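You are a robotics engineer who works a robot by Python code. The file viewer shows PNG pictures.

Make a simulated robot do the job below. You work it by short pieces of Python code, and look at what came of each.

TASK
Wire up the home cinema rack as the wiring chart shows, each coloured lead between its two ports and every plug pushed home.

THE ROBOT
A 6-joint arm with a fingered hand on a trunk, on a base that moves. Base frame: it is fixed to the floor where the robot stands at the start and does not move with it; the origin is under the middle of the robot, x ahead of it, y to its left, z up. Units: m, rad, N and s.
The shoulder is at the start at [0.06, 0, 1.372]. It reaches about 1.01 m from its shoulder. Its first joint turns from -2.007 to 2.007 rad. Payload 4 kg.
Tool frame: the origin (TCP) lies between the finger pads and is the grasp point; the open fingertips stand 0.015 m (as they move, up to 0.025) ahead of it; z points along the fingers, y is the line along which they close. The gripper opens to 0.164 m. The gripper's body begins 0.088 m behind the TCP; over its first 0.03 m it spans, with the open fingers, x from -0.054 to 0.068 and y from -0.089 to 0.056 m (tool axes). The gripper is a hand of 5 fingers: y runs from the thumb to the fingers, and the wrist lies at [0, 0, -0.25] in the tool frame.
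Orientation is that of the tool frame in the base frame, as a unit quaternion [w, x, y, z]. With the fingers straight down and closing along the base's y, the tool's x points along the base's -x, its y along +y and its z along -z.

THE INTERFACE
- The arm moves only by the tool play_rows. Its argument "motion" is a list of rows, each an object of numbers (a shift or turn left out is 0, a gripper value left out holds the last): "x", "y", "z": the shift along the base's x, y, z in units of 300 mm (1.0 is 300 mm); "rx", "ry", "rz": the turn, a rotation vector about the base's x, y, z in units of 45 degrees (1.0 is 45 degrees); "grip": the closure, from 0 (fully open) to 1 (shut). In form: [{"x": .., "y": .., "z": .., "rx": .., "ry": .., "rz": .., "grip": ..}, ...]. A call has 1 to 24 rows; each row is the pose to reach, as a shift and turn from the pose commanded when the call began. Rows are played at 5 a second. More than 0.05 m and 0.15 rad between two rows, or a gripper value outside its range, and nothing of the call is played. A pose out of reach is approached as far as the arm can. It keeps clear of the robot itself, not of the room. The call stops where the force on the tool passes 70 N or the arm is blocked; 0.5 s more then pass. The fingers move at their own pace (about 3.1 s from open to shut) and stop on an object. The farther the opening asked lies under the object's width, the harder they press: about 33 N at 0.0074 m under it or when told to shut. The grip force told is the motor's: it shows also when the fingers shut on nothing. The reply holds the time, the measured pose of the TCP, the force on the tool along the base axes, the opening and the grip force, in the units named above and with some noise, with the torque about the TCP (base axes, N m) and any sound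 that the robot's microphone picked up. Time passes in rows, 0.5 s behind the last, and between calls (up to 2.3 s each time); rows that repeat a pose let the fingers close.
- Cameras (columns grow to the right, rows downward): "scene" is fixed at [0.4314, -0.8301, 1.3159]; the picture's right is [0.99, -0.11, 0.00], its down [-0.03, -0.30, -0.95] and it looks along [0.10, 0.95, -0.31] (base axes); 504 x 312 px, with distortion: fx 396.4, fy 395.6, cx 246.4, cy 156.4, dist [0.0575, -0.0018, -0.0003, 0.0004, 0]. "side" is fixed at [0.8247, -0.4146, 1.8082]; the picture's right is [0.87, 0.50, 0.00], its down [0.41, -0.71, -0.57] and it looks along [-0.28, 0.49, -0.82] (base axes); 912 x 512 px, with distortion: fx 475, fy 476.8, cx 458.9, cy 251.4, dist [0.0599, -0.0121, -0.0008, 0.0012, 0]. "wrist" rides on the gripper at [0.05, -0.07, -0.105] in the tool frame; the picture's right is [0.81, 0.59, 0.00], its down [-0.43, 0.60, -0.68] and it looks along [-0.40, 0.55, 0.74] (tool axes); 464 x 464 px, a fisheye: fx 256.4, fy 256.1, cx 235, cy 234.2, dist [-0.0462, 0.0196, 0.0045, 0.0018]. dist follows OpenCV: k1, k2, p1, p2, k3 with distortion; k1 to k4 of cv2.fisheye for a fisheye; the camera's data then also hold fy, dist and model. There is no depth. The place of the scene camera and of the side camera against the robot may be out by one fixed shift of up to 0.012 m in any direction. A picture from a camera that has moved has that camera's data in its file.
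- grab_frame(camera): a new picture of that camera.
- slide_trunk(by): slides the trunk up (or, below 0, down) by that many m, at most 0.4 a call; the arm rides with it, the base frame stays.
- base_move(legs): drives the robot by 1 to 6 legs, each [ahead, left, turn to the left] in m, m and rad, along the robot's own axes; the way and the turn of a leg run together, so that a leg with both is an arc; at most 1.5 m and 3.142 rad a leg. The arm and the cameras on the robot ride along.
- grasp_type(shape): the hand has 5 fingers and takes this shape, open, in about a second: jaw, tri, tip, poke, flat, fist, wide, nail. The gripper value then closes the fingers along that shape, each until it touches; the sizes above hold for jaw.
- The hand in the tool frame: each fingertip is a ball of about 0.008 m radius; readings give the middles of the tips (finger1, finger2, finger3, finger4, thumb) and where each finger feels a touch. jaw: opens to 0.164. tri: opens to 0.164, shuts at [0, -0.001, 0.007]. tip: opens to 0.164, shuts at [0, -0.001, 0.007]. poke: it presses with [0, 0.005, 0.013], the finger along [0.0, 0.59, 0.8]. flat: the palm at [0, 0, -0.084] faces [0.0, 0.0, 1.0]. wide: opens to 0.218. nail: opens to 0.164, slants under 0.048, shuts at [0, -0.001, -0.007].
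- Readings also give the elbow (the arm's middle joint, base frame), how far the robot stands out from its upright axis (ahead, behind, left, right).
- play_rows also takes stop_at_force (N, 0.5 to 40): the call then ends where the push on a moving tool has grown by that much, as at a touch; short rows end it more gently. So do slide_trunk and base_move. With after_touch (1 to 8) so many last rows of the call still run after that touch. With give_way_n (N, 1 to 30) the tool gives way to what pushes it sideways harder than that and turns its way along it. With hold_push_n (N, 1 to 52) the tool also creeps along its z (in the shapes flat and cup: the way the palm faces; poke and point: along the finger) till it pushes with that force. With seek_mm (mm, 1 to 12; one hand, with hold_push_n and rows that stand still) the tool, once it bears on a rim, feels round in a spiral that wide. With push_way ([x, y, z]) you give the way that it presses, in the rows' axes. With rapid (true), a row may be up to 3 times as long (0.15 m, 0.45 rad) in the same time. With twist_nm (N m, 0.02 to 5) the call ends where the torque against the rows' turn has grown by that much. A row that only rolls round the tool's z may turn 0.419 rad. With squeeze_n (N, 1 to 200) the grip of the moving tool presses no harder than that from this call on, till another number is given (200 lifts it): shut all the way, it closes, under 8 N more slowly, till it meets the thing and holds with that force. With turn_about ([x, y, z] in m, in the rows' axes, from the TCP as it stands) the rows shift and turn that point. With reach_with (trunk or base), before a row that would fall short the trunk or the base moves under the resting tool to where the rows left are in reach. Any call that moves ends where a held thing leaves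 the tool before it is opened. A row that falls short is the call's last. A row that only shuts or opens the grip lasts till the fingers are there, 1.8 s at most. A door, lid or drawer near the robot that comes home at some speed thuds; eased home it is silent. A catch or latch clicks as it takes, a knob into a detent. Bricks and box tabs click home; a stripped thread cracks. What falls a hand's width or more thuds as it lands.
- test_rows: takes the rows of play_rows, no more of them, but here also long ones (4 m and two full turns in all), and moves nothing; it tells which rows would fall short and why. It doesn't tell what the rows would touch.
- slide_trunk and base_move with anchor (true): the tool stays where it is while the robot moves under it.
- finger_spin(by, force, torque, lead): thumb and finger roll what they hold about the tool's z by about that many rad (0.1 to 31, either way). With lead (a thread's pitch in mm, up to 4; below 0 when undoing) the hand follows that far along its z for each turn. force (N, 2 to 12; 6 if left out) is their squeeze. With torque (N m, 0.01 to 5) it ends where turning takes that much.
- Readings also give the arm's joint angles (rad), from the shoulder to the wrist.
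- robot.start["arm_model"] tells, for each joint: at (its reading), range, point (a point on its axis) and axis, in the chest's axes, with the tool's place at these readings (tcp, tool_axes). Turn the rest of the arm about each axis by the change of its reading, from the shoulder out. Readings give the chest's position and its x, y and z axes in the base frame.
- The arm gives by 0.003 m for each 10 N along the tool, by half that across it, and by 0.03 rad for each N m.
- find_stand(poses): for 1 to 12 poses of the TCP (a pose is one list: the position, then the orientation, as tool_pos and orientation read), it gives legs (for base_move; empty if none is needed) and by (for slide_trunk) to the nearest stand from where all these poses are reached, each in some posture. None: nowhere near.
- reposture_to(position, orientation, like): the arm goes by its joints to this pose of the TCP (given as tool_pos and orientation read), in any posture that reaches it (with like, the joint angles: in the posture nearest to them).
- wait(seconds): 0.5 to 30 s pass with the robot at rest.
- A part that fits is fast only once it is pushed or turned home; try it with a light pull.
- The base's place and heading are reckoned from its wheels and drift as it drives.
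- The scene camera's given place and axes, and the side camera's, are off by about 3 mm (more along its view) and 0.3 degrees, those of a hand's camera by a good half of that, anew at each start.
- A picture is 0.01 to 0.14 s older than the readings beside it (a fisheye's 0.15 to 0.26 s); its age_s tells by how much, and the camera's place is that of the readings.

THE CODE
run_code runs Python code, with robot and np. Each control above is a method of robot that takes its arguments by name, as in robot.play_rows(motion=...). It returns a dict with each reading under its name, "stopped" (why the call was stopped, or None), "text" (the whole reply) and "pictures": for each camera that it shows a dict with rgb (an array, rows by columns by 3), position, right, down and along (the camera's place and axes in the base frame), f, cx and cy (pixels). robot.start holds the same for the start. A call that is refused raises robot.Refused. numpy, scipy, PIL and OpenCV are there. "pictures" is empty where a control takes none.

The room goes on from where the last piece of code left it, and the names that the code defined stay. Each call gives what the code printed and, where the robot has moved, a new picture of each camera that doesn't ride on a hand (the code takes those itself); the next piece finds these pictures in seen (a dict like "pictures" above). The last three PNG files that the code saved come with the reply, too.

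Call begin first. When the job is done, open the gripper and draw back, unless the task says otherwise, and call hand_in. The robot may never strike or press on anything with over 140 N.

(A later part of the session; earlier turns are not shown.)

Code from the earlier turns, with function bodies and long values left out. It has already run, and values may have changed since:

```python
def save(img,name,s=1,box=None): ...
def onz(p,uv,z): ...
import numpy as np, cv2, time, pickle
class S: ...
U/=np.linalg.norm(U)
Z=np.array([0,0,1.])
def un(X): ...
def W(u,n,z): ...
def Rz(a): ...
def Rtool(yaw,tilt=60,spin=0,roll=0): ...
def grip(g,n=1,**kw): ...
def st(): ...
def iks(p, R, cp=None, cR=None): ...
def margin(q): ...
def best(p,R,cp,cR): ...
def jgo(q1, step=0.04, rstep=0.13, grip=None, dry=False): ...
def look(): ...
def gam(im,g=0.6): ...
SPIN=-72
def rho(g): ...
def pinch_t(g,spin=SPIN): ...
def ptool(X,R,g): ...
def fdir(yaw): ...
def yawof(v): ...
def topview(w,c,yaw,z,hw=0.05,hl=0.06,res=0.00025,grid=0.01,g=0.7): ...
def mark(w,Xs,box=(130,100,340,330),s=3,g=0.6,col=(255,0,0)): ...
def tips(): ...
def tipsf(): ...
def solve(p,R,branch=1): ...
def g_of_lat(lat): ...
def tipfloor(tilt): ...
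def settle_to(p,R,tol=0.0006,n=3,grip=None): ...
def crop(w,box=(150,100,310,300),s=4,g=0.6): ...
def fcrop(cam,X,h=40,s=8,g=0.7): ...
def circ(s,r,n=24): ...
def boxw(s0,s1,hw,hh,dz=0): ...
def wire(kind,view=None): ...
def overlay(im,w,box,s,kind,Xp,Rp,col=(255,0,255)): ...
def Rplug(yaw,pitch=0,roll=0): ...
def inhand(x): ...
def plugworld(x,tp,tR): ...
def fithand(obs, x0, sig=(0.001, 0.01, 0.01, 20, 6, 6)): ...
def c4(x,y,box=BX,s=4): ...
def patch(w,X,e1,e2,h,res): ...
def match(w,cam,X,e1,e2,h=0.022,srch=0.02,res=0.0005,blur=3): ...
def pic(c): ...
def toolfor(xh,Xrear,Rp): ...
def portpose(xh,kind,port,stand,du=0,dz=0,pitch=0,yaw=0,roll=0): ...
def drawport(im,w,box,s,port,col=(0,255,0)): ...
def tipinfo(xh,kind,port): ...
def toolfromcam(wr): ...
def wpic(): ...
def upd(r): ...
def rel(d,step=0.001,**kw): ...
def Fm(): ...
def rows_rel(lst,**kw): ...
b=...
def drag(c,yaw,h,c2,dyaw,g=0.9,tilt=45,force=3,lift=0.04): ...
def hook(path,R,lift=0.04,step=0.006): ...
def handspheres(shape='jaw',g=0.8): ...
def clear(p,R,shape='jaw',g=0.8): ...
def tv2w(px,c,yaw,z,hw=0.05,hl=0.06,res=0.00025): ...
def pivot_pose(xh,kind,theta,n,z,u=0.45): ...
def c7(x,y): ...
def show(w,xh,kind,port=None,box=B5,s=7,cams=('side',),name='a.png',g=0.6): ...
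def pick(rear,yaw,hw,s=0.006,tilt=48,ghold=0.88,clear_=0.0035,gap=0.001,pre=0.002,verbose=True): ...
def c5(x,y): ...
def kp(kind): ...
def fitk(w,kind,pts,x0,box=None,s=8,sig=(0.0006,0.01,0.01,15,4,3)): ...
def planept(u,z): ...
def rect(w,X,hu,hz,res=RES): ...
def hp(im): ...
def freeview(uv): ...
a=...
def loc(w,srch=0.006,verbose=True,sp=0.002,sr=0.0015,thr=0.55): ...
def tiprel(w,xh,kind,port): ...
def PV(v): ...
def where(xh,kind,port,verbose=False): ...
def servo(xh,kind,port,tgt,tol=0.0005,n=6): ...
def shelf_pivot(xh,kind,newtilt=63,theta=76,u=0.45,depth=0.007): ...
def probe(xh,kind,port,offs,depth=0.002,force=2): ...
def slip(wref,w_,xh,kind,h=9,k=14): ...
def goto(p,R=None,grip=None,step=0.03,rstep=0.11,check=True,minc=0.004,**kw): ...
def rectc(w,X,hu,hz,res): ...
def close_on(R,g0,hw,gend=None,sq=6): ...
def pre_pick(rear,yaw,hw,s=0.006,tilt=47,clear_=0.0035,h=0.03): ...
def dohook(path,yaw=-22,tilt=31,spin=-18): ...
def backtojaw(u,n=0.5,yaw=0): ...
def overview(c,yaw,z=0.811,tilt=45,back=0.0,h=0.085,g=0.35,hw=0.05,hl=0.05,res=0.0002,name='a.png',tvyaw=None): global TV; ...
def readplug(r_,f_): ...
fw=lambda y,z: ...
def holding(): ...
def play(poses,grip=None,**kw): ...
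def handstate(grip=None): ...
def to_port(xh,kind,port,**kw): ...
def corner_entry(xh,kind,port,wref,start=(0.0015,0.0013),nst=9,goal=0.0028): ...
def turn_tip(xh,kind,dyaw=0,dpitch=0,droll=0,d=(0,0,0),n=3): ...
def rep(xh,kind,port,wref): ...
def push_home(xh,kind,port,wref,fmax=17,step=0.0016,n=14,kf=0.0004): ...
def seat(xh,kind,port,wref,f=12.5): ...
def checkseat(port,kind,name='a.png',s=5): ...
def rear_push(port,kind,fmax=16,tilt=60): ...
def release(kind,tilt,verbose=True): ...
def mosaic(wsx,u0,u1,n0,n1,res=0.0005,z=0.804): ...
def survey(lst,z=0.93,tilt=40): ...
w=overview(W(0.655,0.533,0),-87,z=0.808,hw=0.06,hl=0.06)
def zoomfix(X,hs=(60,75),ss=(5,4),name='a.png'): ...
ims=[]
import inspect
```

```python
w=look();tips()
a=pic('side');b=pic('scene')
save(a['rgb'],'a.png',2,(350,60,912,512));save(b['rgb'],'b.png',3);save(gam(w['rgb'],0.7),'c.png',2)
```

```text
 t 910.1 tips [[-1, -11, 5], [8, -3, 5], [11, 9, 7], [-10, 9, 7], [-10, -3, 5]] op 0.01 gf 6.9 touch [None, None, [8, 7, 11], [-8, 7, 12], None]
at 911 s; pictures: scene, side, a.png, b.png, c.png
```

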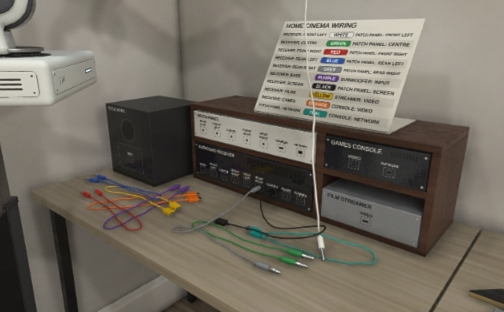

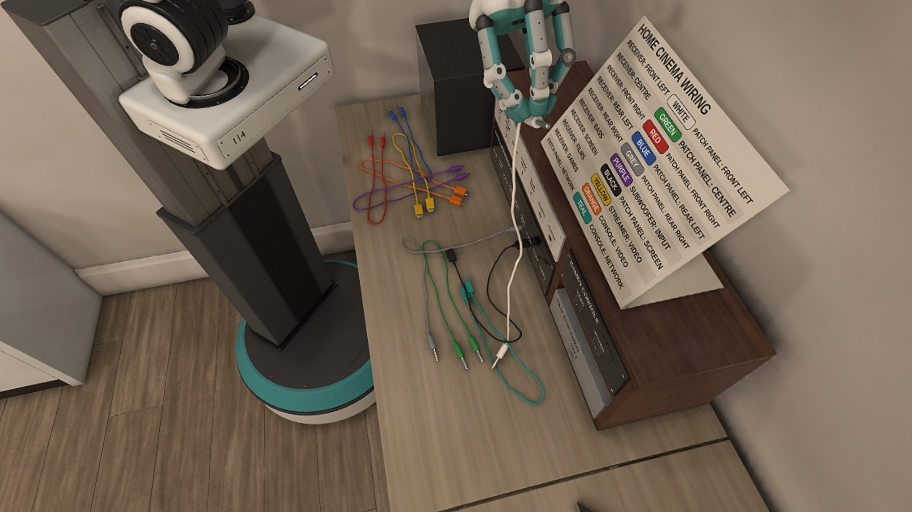

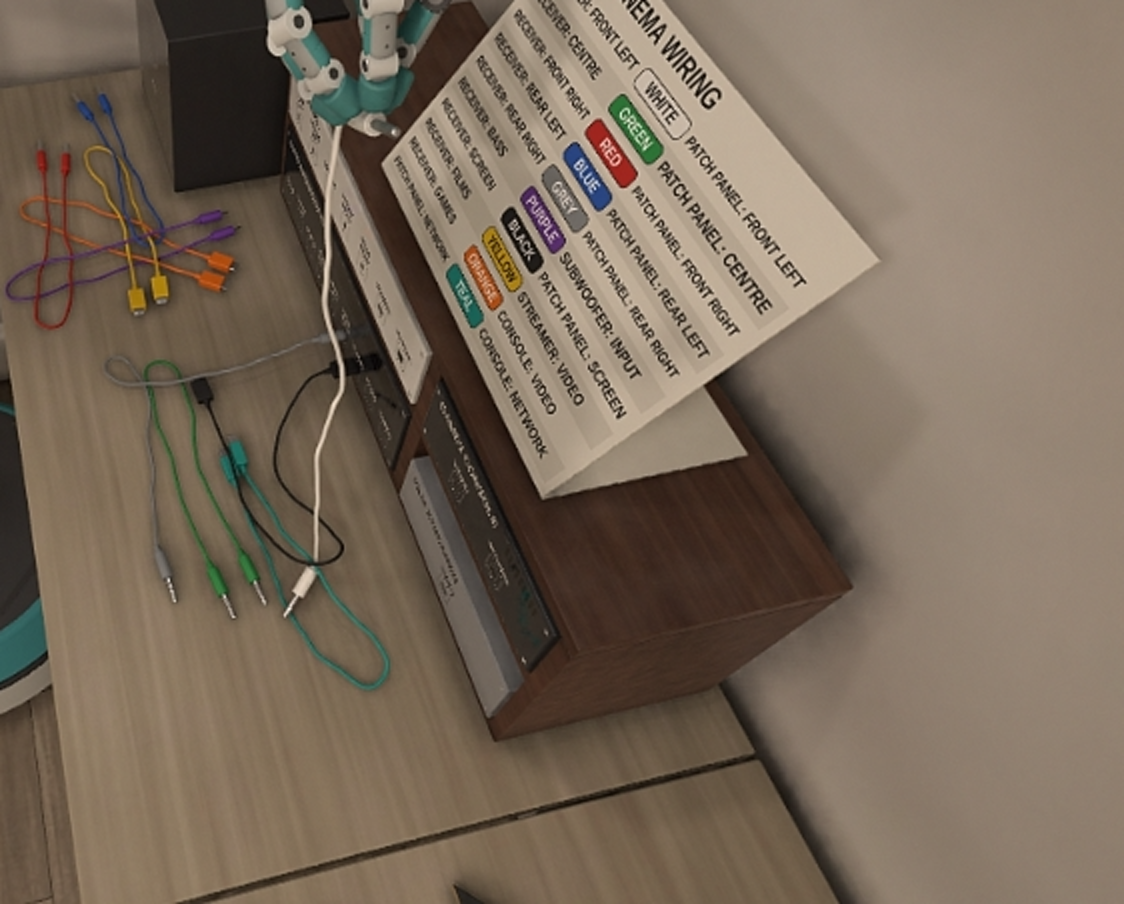

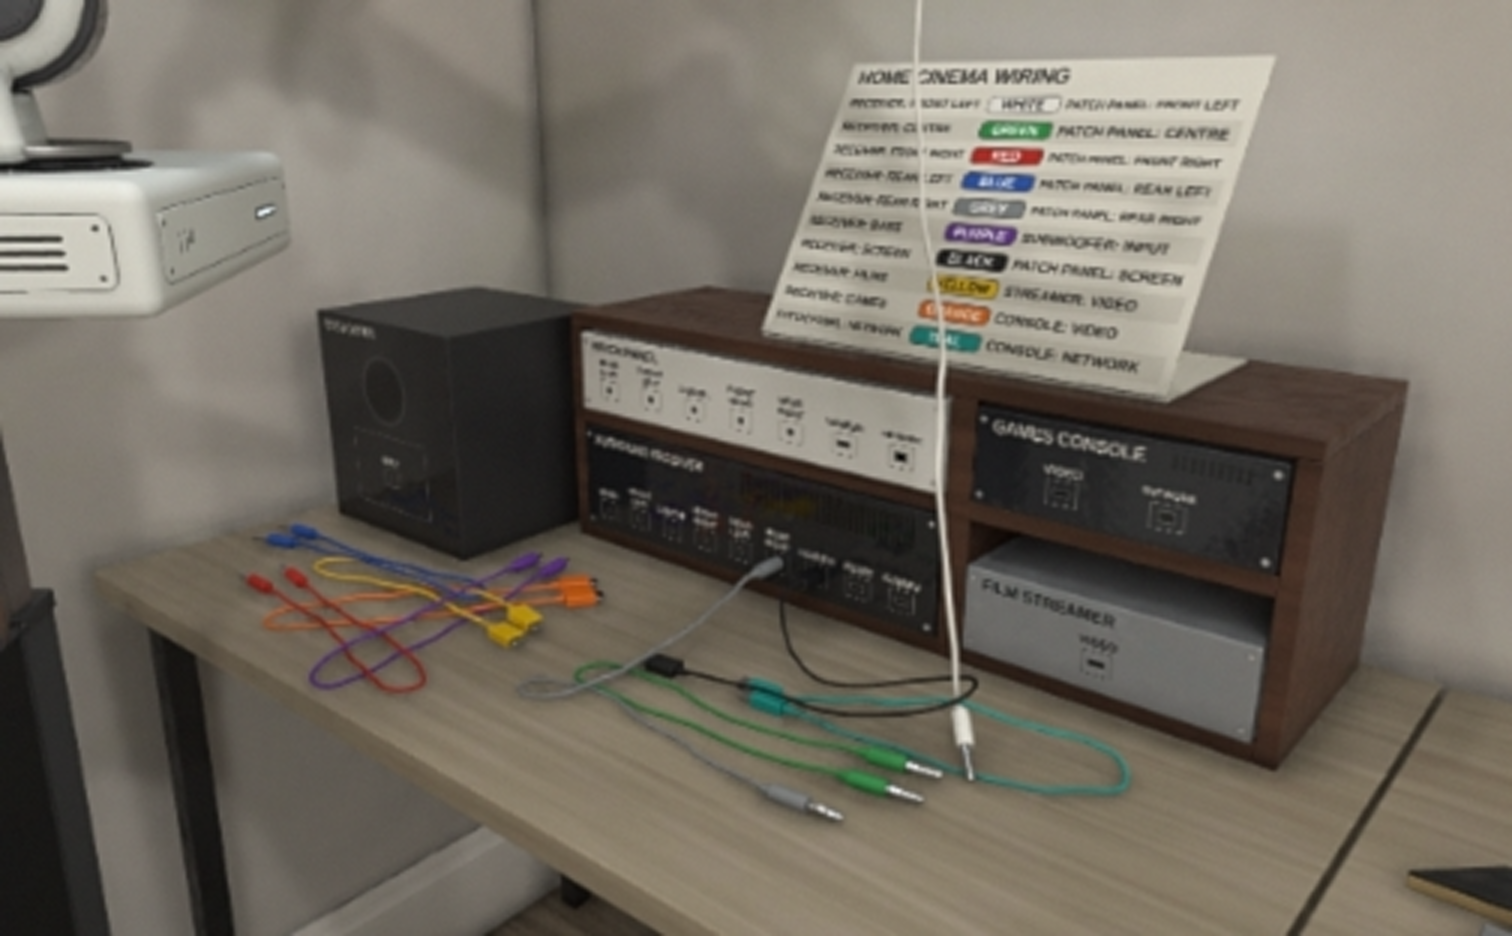

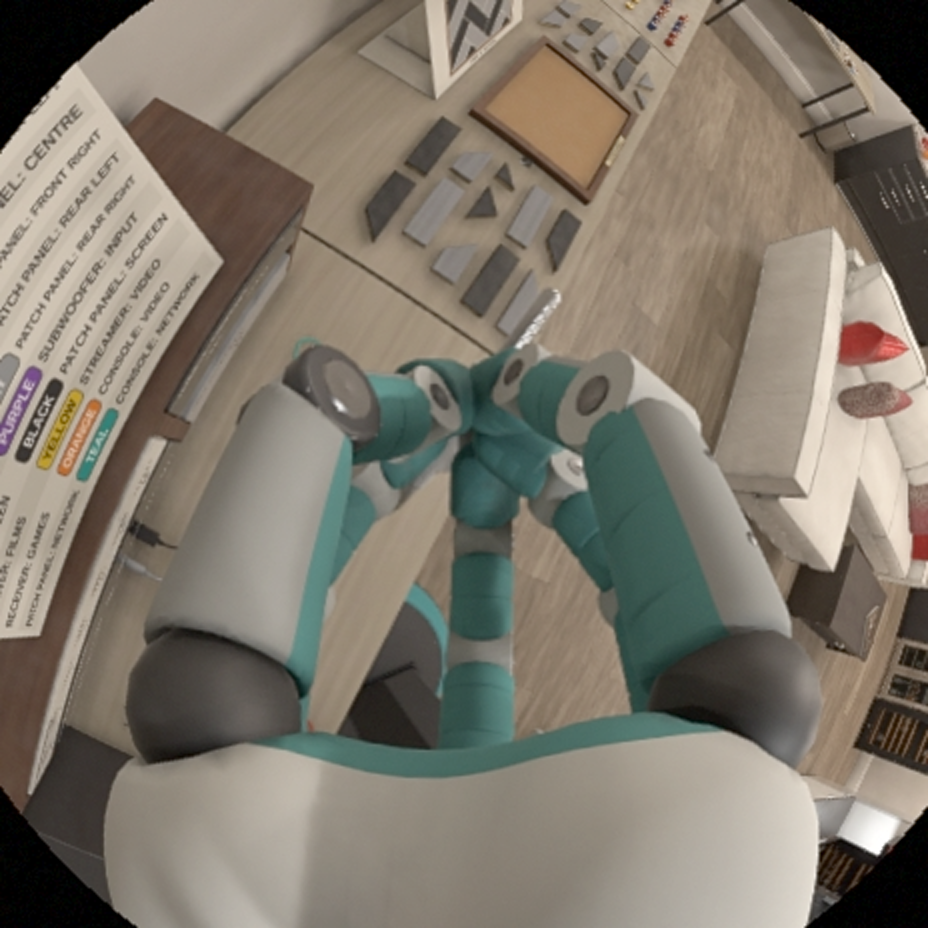

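```python
rel(-U*0.035,step=0.005);rel(Z*0.04-U*0.01,step=0.005);upd(robot.wait(seconds=1));tips()
rel(Z*0.04,step=0.005);upd(robot.wait(seconds=1));tips()
a=pic('side');b=pic('scene')
save(a['rgb'],'a.png',4,(390,220,580,420));save(b['rgb'],'b.png',5,(160,150,400,300))
```

```text
t 918.4 tips [[-1, -11, 5], [8, -3, 5], [11, 9, 7], [-10, 9, 7], [-10, -3, 5]] op 0.0099 gf 6.6 touch [None, None, [9, 7, 11], [-7, 8, 11], None]
 t 921.7 tips [[-1, -11, 5], [8, -3, 5], [11, 9, 7], [-10, 9, 7], [-10, -3, 5]] op 0.0099 gf 7.1 touch [None, None, [9, 7, 11], [-7, 7, 12], None]
at 922 s; pictures: scene, side, a.png, b.png
```

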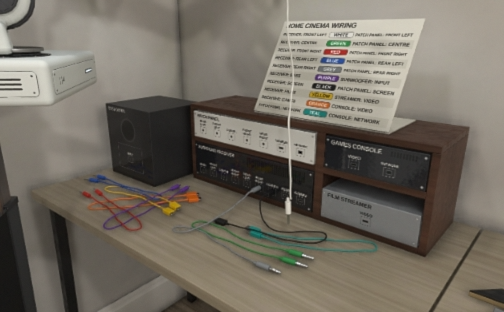

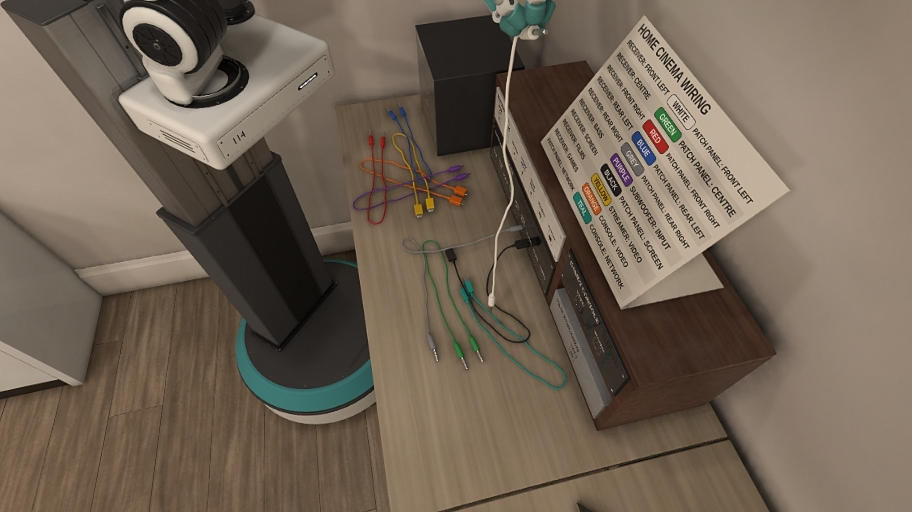

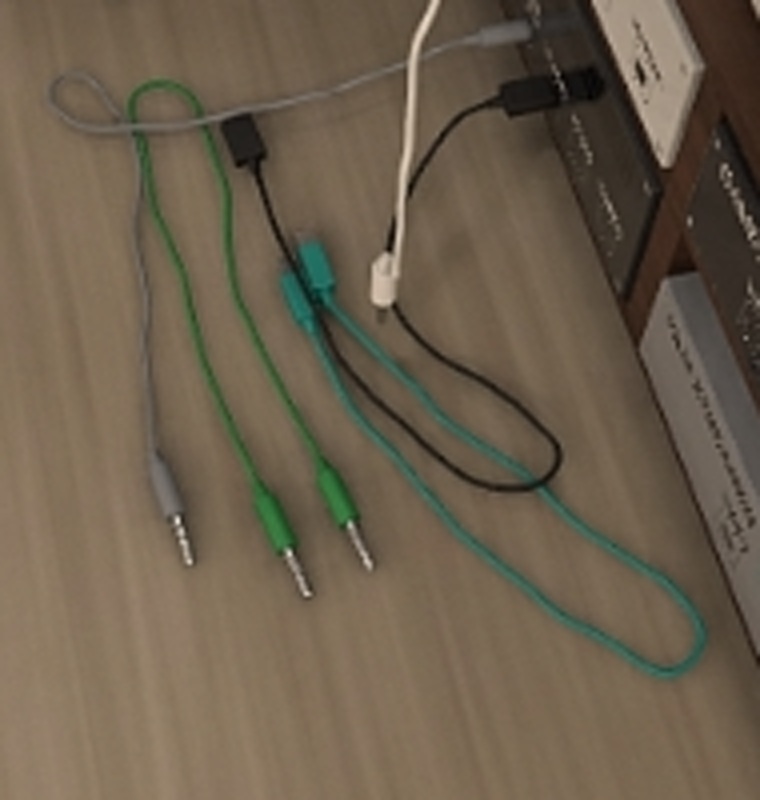

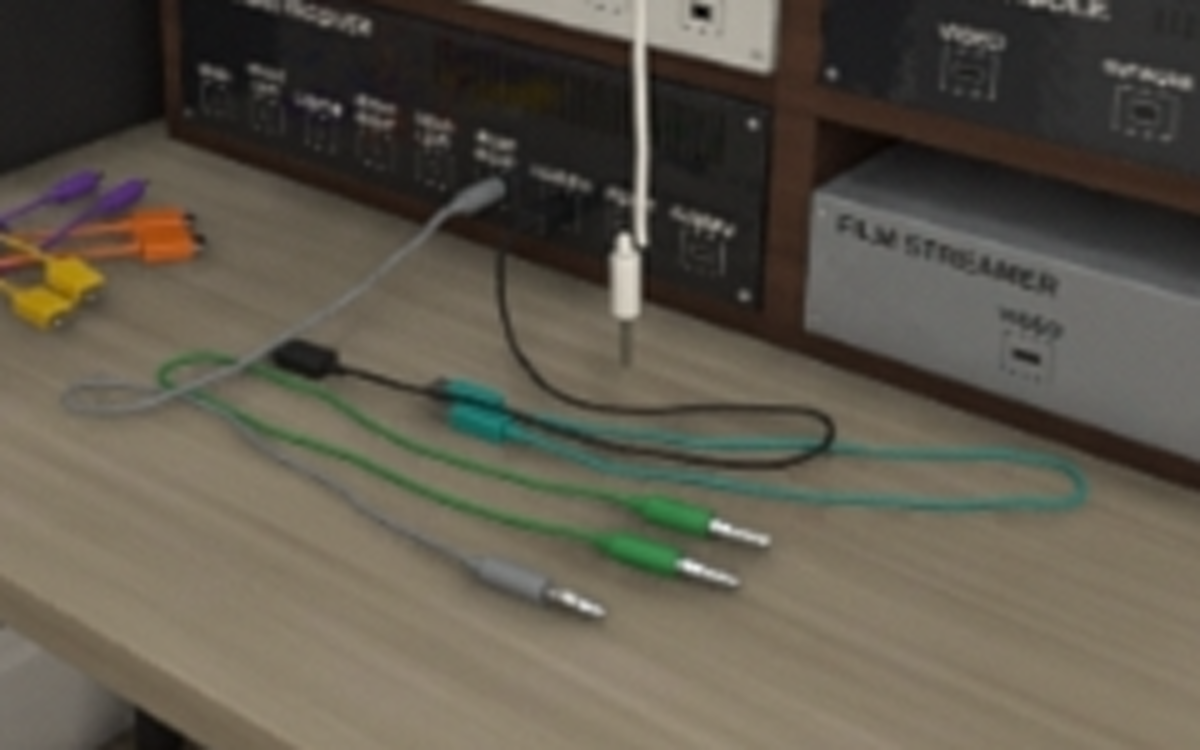

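```python
a=pic('side');b=pic('scene')
for px in [(355,205),(378,223),(405,243),(428,300),(434,352)]: print(px,un(onz(a,np.array(px,float),0.803)))
print({k:v for k,v in S.r.items() if k not in('text','pictures')})
print(un(S.p),yawof(S.R[:,2]))
for u,n,z in [(0.3,0.4,1.53),(0.16,0.29,1.53),(0.16,0.29,1.47),(0.3,0.28,1.3),(0.45,0.28,1.1),(0.66,0.29,0.83)]:
    q=iks(W(u,n,z),S.R)[1];print(u,n,z,np.round(q,2),round(margin(q),2))
```

```text
(355, 205) [-0.0199  0.2376  0.803 ]
(378, 223) [0.0547 0.2896 0.803 ]
(405, 243) [0.1344 0.3482 0.803 ]
(428, 300) [0.3105 0.3734 0.803 ]
(434, 352) [0.4416 0.3608 0.803 ]
{'stopped': None, 'time': 921.7, 'tool_pos': [0.6348, 0.0538, 1.5313], 'orientation': [0.085, 0.79, -0.471, 0.382], 'force': [-0.3, 0.0, 0.5], 'mean force': [0.02, -0.04, -0.38], 'moment': [0.01, -0.02, 0.01], 'opening': 0.0099, 'grip_force': 7.1, 'shape': 'jaw', 'fingertips': [[0.01, -0.0042, 0.0052], [0.005, 0.0072, 0.005], [-0.0051, 0.0137, 0.0071], [-0.0115, -0.0068, 0.0068], [-0.0002, -0.0104, 0.0051]], 'touch': [None, None, [-0.0043, 0.0104, 0.0112], [-0.0089, -0.0046, 0.0125], None], 'joint angles': [-0.379, 0.087, 0.0, 1.614, 2.353, -1.168, 0.105], 'elbow': [0.1235, 0.0277, 1.7177], 'trunk travel left (down, up)': [-0.9, 0.09], 'robot x, y, heading': [-0.0012, -0.0021, -0.003], 'stands out': [0.668, 0.308, 0.308, 0.308], 'chest position': [0.0022, 0.0012, 1.3716], 'chest axes': [[1.0, 0.0, -0.001], [0.0, 1.0, -0.0013], [0.001, 0.0013, 1.0]]}
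[0.3943 0.4997 1.5314] -86.51010632718003
0.3 0.4 1.53 [-0.53 -0.26  0.    1.97  2.33 -1.27  0.22] 0.05
0.16 0.29 1.53 [-1.01 -0.59  0.    2.22  2.35 -1.67  0.49] -0.28
0.16 0.29 1.47 [-1.01 -0.59  0.    2.36  2.36 -1.57  0.6 ] -0.27
0.3 0.28 1.3 [-0.41 -0.36  0.    2.67  2.03 -0.83  0.71] -0.1
0.45 0.28 1.1 [ 0.04  0.5   0.    2.44  0.87 -0.66  1.68] 0.12
0.66 0.29 0.83 [ 0.33  1.43  0.    1.45  0.59 -0.57  1.69] 0.84
at 925 s; pictures: none, as the robot has not moved
```

```python
print([j['range'] for j in robot.start['arm_model']['joints']] if isinstance(robot.start['arm_model'],dict) and 'joints' in robot.start['arm_model'] else robot.start['arm_model'])
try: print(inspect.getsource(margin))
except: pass
for u,n,z in [(0.3,0.4,1.53),(0.2,0.29,1.53),(0.2,0.29,1.47),(0.28,0.28,1.35),(0.36,0.28,1.25),(0.45,0.28,1.1),(0.55,0.28,0.97),(0.66,0.29,0.83)]:
    print(u,n,z,[(y,round(float(margin(iks(W(u,n,z),Rtool(y,46,SPIN))[1])),2)) for y in (-150,-130,-110,-87,-60,-40,-20,0,30)])
```

```text
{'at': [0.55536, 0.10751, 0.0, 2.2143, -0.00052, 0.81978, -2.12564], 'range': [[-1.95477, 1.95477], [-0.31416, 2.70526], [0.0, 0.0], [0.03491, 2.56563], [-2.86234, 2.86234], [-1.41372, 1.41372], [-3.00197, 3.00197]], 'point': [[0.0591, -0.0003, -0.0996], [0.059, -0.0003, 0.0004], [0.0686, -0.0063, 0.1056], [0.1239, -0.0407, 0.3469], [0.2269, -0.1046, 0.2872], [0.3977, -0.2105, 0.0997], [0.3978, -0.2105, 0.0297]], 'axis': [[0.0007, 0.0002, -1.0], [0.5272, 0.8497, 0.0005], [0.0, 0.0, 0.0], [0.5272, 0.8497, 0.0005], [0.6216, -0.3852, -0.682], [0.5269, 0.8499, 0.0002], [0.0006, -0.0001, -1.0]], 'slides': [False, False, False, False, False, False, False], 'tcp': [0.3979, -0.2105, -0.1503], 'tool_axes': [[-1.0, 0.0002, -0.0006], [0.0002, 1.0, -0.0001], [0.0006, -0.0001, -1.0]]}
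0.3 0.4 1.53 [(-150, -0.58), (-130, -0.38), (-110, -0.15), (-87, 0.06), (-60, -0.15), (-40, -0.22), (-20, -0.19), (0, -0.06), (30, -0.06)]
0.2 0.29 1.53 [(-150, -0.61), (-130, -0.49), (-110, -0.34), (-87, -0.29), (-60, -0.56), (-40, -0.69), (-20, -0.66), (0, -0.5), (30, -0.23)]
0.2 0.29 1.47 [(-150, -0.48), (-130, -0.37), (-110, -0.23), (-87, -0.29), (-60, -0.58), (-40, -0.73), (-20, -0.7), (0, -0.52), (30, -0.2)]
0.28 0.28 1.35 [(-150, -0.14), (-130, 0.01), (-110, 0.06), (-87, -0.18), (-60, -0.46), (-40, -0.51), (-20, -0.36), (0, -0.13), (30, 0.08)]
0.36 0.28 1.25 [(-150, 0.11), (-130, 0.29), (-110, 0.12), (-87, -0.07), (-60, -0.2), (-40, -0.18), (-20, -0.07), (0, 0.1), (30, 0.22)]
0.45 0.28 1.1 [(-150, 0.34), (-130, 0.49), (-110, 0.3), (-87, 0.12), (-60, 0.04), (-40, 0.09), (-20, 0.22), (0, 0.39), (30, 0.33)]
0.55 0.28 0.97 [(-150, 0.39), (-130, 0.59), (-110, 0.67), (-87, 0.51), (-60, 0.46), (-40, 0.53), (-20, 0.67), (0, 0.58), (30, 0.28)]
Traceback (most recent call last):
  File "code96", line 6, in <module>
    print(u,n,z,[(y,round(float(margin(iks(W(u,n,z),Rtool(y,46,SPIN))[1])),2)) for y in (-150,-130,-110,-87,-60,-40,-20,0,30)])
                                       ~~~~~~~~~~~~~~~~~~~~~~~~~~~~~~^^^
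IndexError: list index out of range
at 925 s; pictures: none, as the robot has not moved
```

```python
def mg(u,n,z,y,t=46):
    s=iks(W(u,n,z),Rtool(y,t,SPIN))
    return round(float(margin(s[1])),2) if len(s)>1 else -9
for u,n,z in [(0.5,0.42,1.53),(0.66,0.3,1.53),(0.66,0.3,1.47),(0.55,0.29,1.33),(0.45,0.28,1.2),(0.35,0.28,1.08),(0.25,0.28,0.95),(0.16,0.29,0.83),(0.3,0.29,0.83),(0.6,0.29,0.83)]:
    print(u,n,z,[(y,mg(u,n,z,y)) for y in (-110,-87,-60,-30,0,30,60,90)])
```

```text
0.5 0.42 1.53 [(-110, 0.09), (-87, 0.36), (-60, -0.01), (-30, 0.26), (0, 0.21), (30, -0.24), (60, -0.76), (90, -9)]
0.66 0.3 1.53 [(-110, 0.33), (-87, 0.2), (-60, -0.06), (-30, 0.4), (0, -0.1), (30, -9), (60, -9), (90, -9)]
0.66 0.3 1.47 [(-110, 0.43), (-87, 0.28), (-60, -0.01), (-30, 0.49), (0, 0.01), (30, -9), (60, -9), (90, -9)]
0.55 0.29 1.33 [(-110, 0.51), (-87, 0.38), (-60, 0.33), (-30, 0.07), (0, -0.09), (30, -0.09), (60, -0.46), (90, -0.79)]
0.45 0.28 1.2 [(-110, 0.26), (-87, 0.08), (-60, -0.01), (-30, 0.1), (0, 0.34), (30, 0.21), (60, -0.07), (90, -0.28)]
0.35 0.28 1.08 [(-110, 0.16), (-87, -0.02), (-60, -0.15), (-30, -0.09), (0, 0.12), (30, 0.39), (60, 0.26), (90, 0.05)]
0.25 0.28 0.95 [(-110, 0.28), (-87, 0.12), (-60, -0.0), (-30, -0.02), (0, 0.1), (30, 0.31), (60, 0.52), (90, 0.18)]
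0.16 0.29 0.83 [(-110, 0.58), (-87, 0.45), (-60, 0.32), (-30, -0.16), (0, 0.18), (30, 0.42), (60, 0.59), (90, 0.42)]
0.3 0.29 0.83 [(-110, 0.6), (-87, 0.44), (-60, 0.13), (-30, 0.16), (0, 0.49), (30, 0.63), (60, 0.52), (90, 0.14)]
0.6 0.29 0.83 [(-110, 0.72), (-87, 0.73), (-60, 0.71), (-30, 0.73), (0, 0.51), (30, 0.13), (60, -9), (90, -9)]
at 925 s; pictures: none, as the robot has not moved
```

```python
Ry=Rz(np.radians(-18))@S.R
goto(W(0.52,0.42,1.53),Ry,step=0.012,rstep=0.04)
goto(W(0.68,0.355,1.50),Ry,step=0.012,rstep=0.04);upd(robot.wait(seconds=2));tips()
a=pic('side');b=pic('scene')
save(a['rgb'],'a.png',2,(350,60,912,512));save(b['rgb'],'b.png',3,(160,100,504,312))
```

```text
t 937.2 tips [[-1, -11, 5], [8, -3, 5], [11, 9, 7], [-10, 9, 7], [-10, -3, 5]] op 0.0099 gf 7.5 touch [None, None, [8, 7, 12], [-7, 7, 12], None]
at 938 s; pictures: scene, side, a.png, b.png
```

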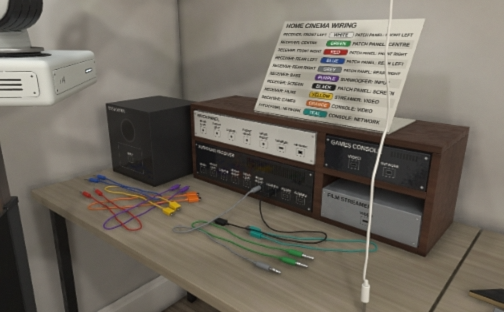

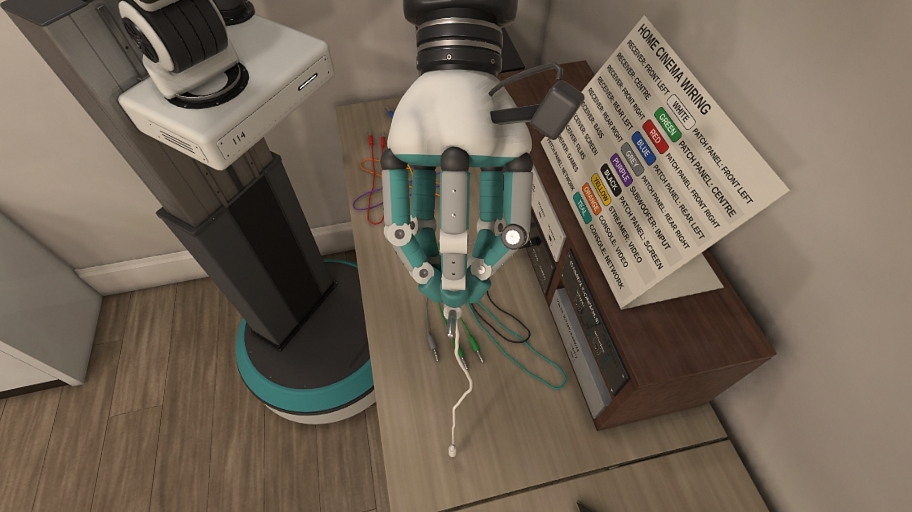

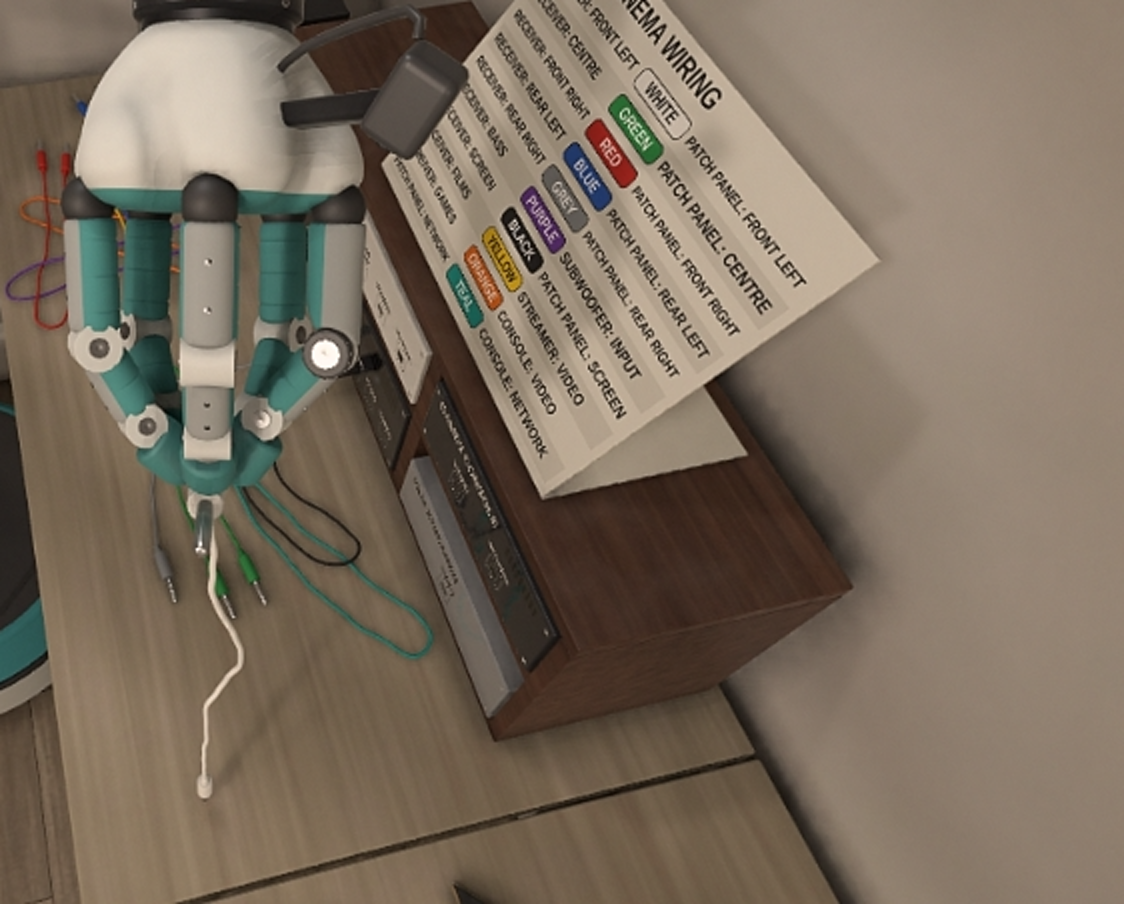

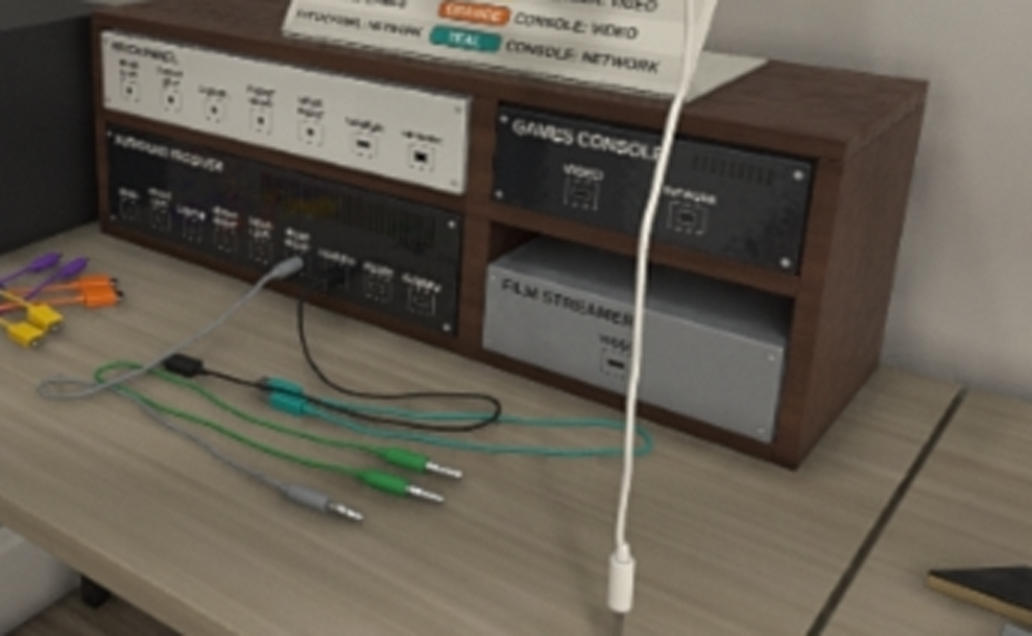

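```python
goto(W(0.69,0.355,1.468),step=0.006)
goto(W(0.63,0.345,1.415),step=0.007)
goto(W(0.49,0.305,1.27),step=0.01)
goto(W(0.38,0.295,1.16),step=0.01);upd(robot.wait(seconds=0.5));tips()
a=pic('side');b=pic('scene')
save(a['rgb'],'a.png',2,(350,60,912,512));save(b['rgb'],'b.png',3,(160,100,504,312))
```

```text
t 955.5 tips [[-1, -11, 5], [8, -3, 5], [11, 9, 7], [-10, 9, 7], [-10, -3, 5]] op 0.0099 gf 7.3 touch [None, None, [9, 7, 11], [-8, 7, 12], None]
at 956 s; pictures: scene, side, a.png, b.png
```

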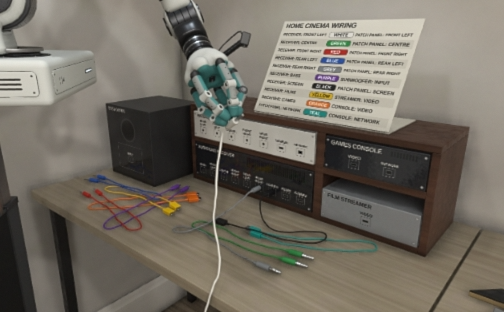

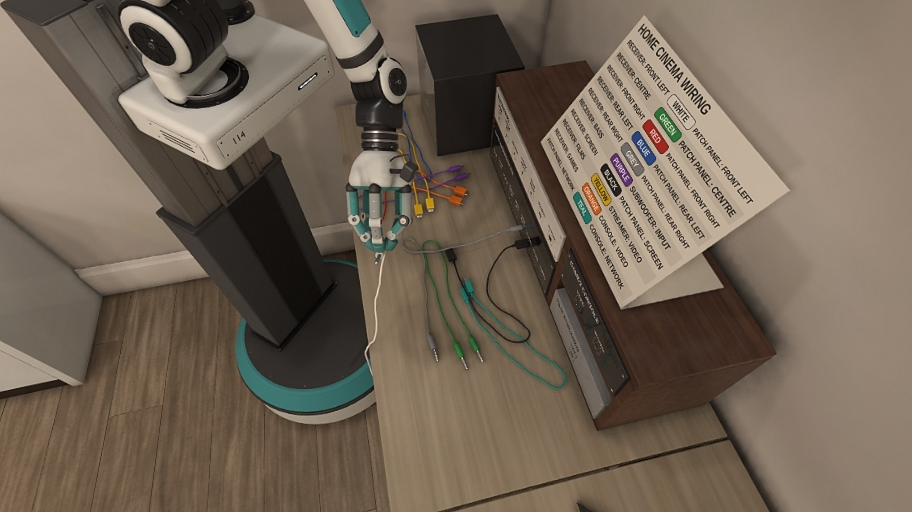

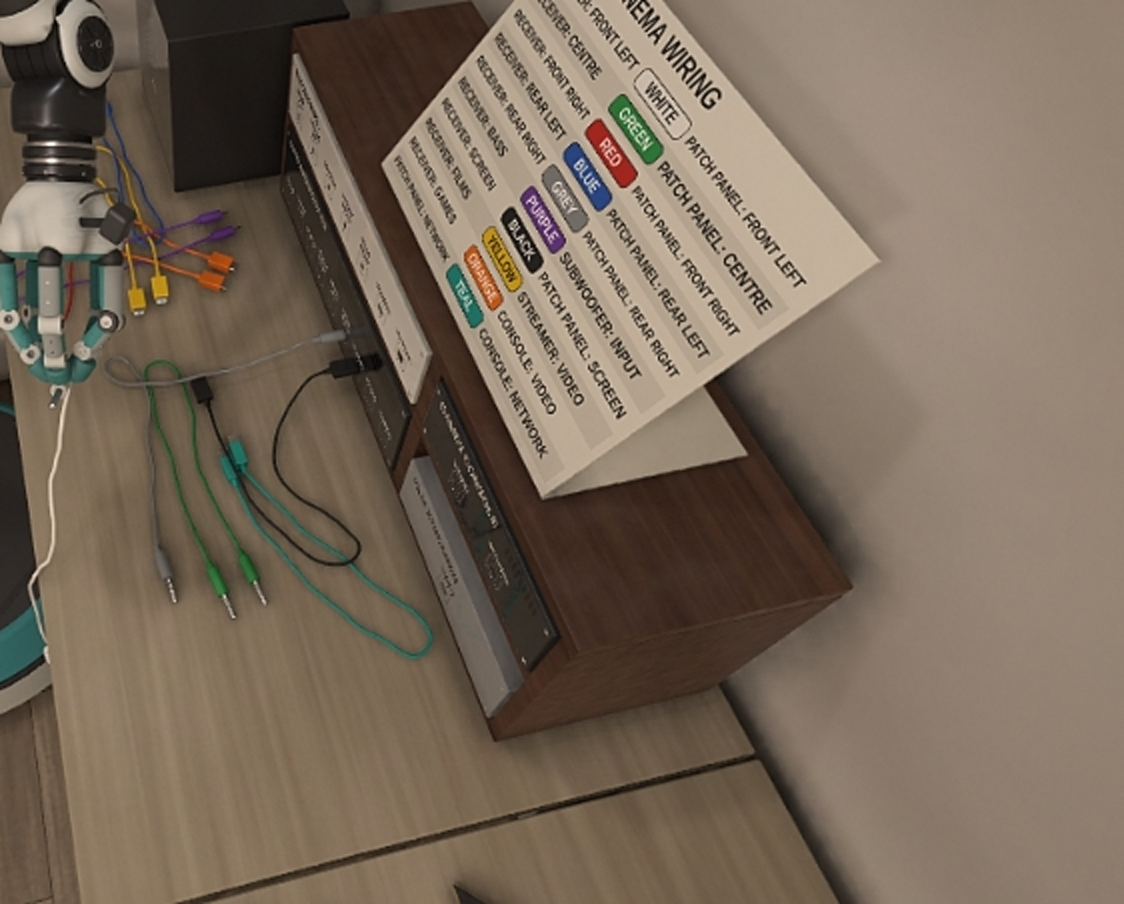

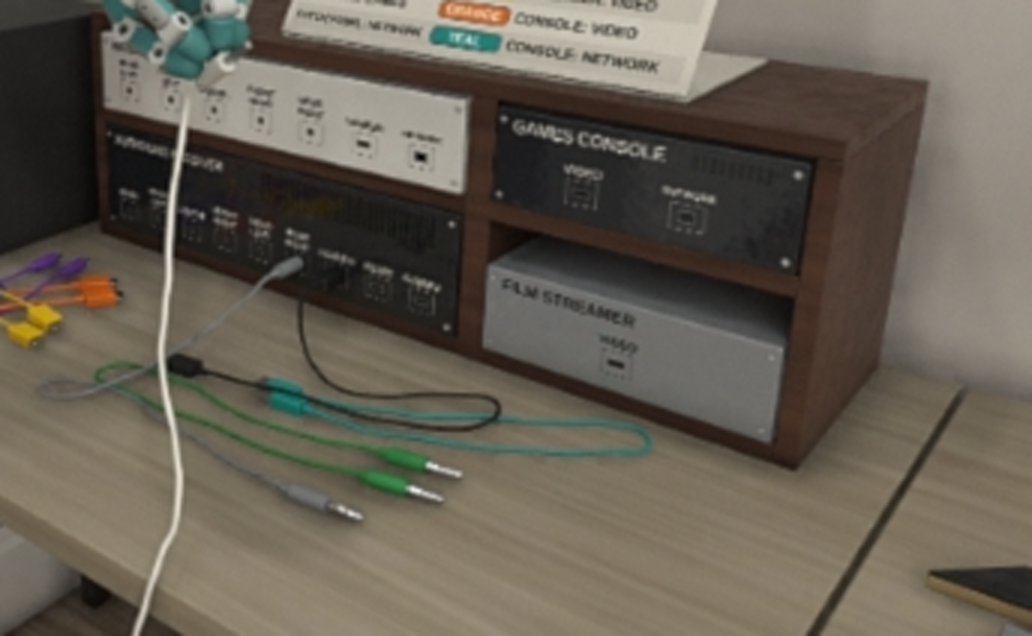

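```python
for u,n,z in [(0.48,0.24,1.2),(0.52,0.21,1.3),(0.55,0.2,1.4),(0.55,0.2,1.5)]: print(round(margin(iks(W(u,n,z),S.R)[1]),2))
goto(W(0.50,0.22,1.2),step=0.008);goto(W(0.55,0.19,1.3),step=0.008);goto(W(0.56,0.19,1.42),step=0.006);tips();print(Fm())
goto(W(0.56,0.19,1.50),step=0.006);upd(robot.wait(seconds=1));tips();print(Fm())
```

```text
0.19
0.27
0.24
0.17
 t 971.4 tips [[-1, -11, 5], [8, -3, 4], [11, 9, 7], [-10, 9, 7], [-10, -3, 5]] op 0.0099 gf 7.2 touch [None, None, [8, 7, 11], [-8, 7, 12], None]
[ 0.497  -0.0549  0.2   ]
SOUND heard thud, thud, thud, thud
 t 976.5 tips [[-1, -13, 8], [11, -4, 7], [8, 10, 6], [-7, 10, 8], [-10, -4, 7]] op 0.0038 gf 0.1 touch None
[-0.0452 -0.1359  0.07  ]
at 977 s; pictures: scene, side
```

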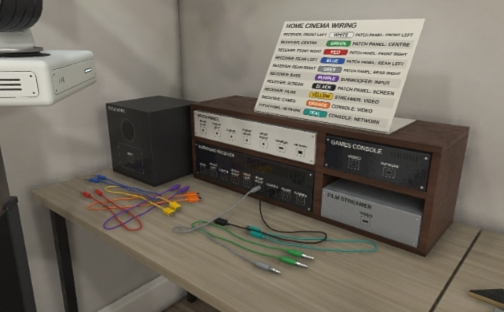

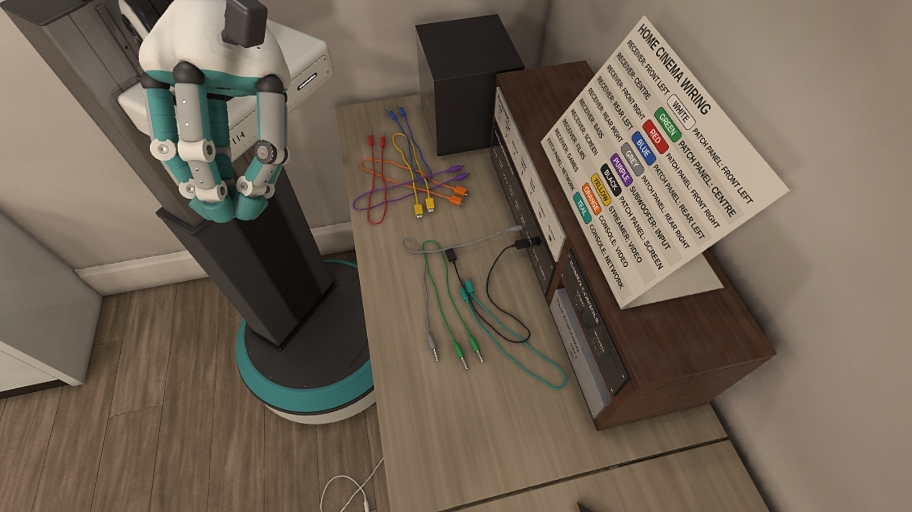

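```python
a=pic('side')
for px in [(322,495),(340,477),(366,508),(382,461),(345,508)]: print(px,un(onz(a,np.array(px,float),0.003)),np.round(onz(a,np.array(px,float),0.003),3))
save(a['rgb'],'a.png',5,(280,420,440,512))
grip(0,1,squeeze_n=6);grip(0,1)
for u,n,z,y,t in [(0.55,0.05,1.1,-90,70),(0.55,0.05,1.1,-60,60),(0.55,0.05,1.1,-120,60),(0.55,0.0,1.0,-60,50)]: print(mg(u,n,z,y,t))
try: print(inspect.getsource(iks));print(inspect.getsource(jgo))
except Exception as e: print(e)
```

```text
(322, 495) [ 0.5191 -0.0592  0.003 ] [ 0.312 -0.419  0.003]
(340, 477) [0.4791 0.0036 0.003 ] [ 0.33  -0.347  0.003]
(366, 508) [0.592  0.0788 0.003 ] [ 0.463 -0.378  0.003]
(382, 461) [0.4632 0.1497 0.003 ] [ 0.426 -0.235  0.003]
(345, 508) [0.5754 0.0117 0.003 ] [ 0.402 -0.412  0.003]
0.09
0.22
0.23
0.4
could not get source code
at 980 s; pictures: scene, side, a.png
```

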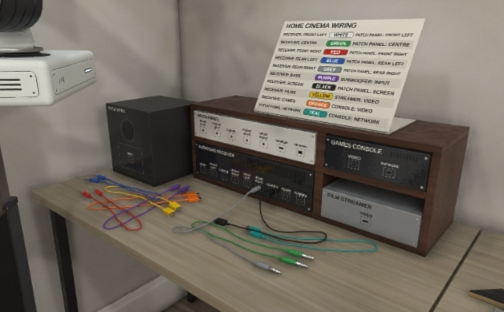

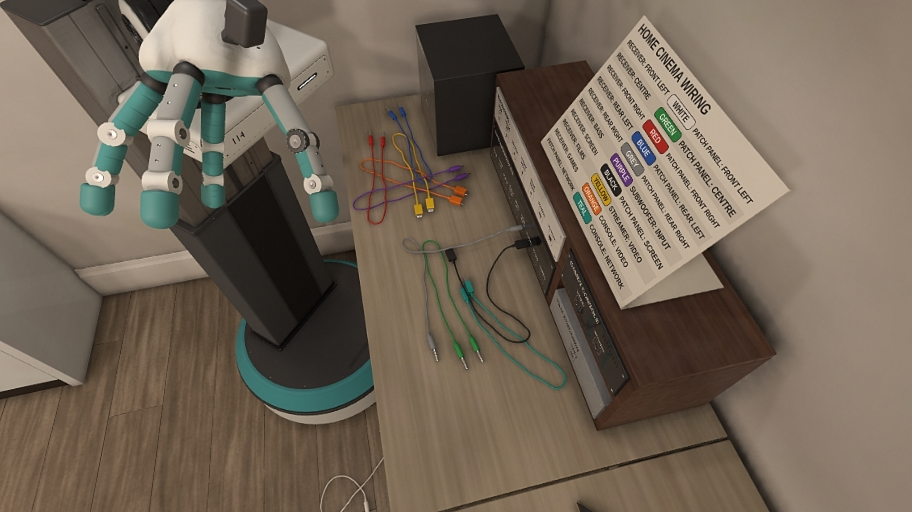

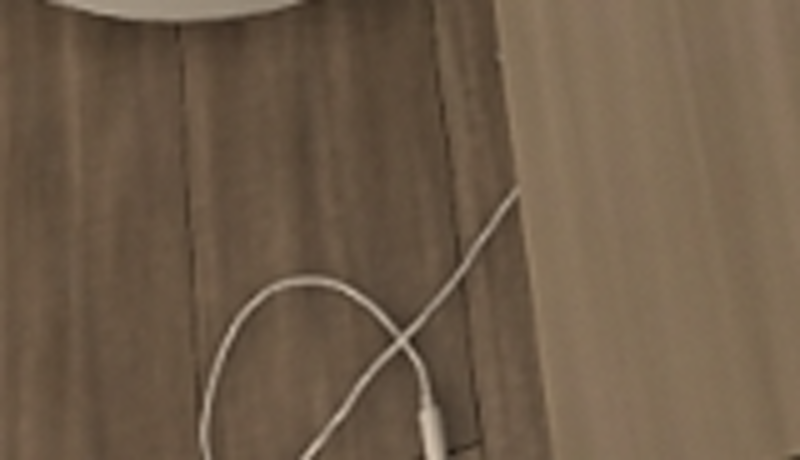

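```python
goto(W(0.45,0.38,1.25),Rtool(-87,46,SPIN),step=0.03)
goto(W(0.25,0.42,1.0),Rtool(-60,46,SPIN),step=0.03)
ws=survey([(0.05,0.40,-30),(-0.05,0.42,10),(-0.05,0.33,45),(-0.18,0.33,70)],z=0.93,tilt=42)
m=mosaic(ws,-0.42,0.2,0.21,0.64,res=0.0005);save(m,'a.png')
```

```text
['force: [1.2, 0.0, -1.1]', 'joint angles: [-0.929, 1.007, 0.0, 2.45, 0.656, -0.981, 2.32]', "out of reach, approached as far as the arm can: row 6 (row 6: the arm would meet the robot's body; short by 0.007 m and 0.017 rad)"]
Traceback (most recent call last):
  File "code102", line 4, in <module>
    ws=survey([(0.05,0.40,-30),(-0.05,0.42,10),(-0.05,0.33,45),(-0.18,0.33,70)],z=0.93,tilt=42)
  File "code83", line 5, in survey
    goto(W(u,n,z),Rtool(yaw,tilt,-60),grip=0)
    ~~~~^^^^^^^^^^^^^^^^^^^^^^^^^^^^^^^^^^^^^
  File "code65", line 22, in goto
    return play(poses,grip,**kw)
  File "code75", line 18, in play
    print([l for l in r['text'].split('\n') if l.startswith(('out of','force','joint a'))]);raise RuntimeError('fell short')
                                                                                            ^^^^^^^^^^^^^^^^^^^^^^^^^^^^^^^^
RuntimeError: fell short
at 987 s; pictures: scene, side
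```

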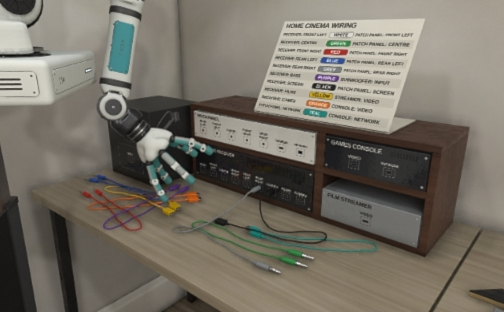

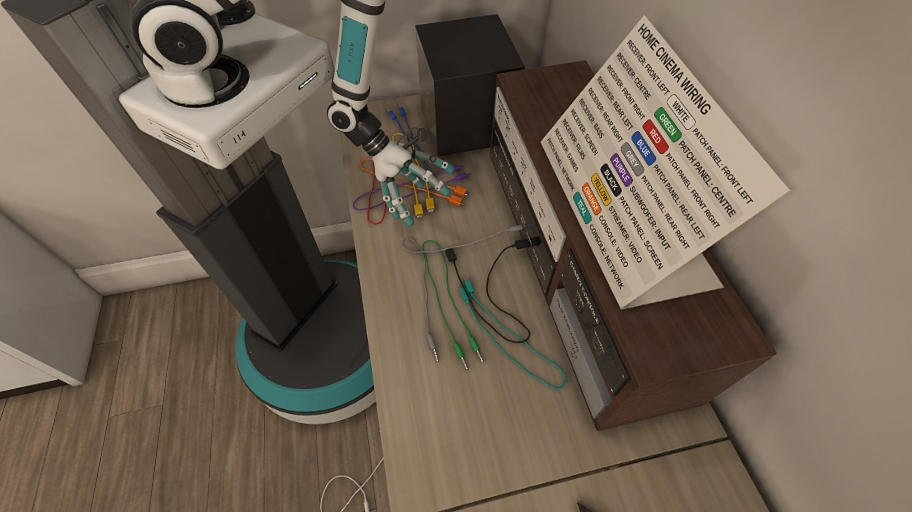

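```python
w0=look()
w1=overview(W(0.02,0.41,0.811),-88,hw=0.07,hl=0.07,res=0.00018)
save(gam(w1['rgb'],0.7),'b.png',2)
m=mosaic([w0,w1],-0.2,0.25,0.28,0.64,res=0.0005);save(m,'c.png')
```

```text
['force: [0.1, 1.1, -0.4]', 'joint angles: [-0.935, 1.007, 0.0, 2.447, 0.672, -0.972, 2.321]', "out of reach, approached as far as the arm can: row 1 (row 1: the arm would meet the robot's body; short by 0.013 m and 0.087 rad)"]
Traceback (most recent call last):
  File "code103", line 3, in <module>
    w1=overview(W(0.02,0.41,0.811),-88,hw=0.07,hl=0.07,res=0.00018)
  File "code71", line 11, in overview
    goto(p,R,step=0.025,rstep=0.1)
    ~~~~^^^^^^^^^^^^^^^^^^^^^^^^^^
  File "code65", line 22, in goto
    return play(poses,grip,**kw)
  File "code75", line 18, in play
    print([l for l in r['text'].split('\n') if l.startswith(('out of','force','joint a'))]);raise RuntimeError('fell short')
                                                                                            ^^^^^^^^^^^^^^^^^^^^^^^^^^^^^^^^
RuntimeError: fell short
at 991 s; pictures: scene, side
```

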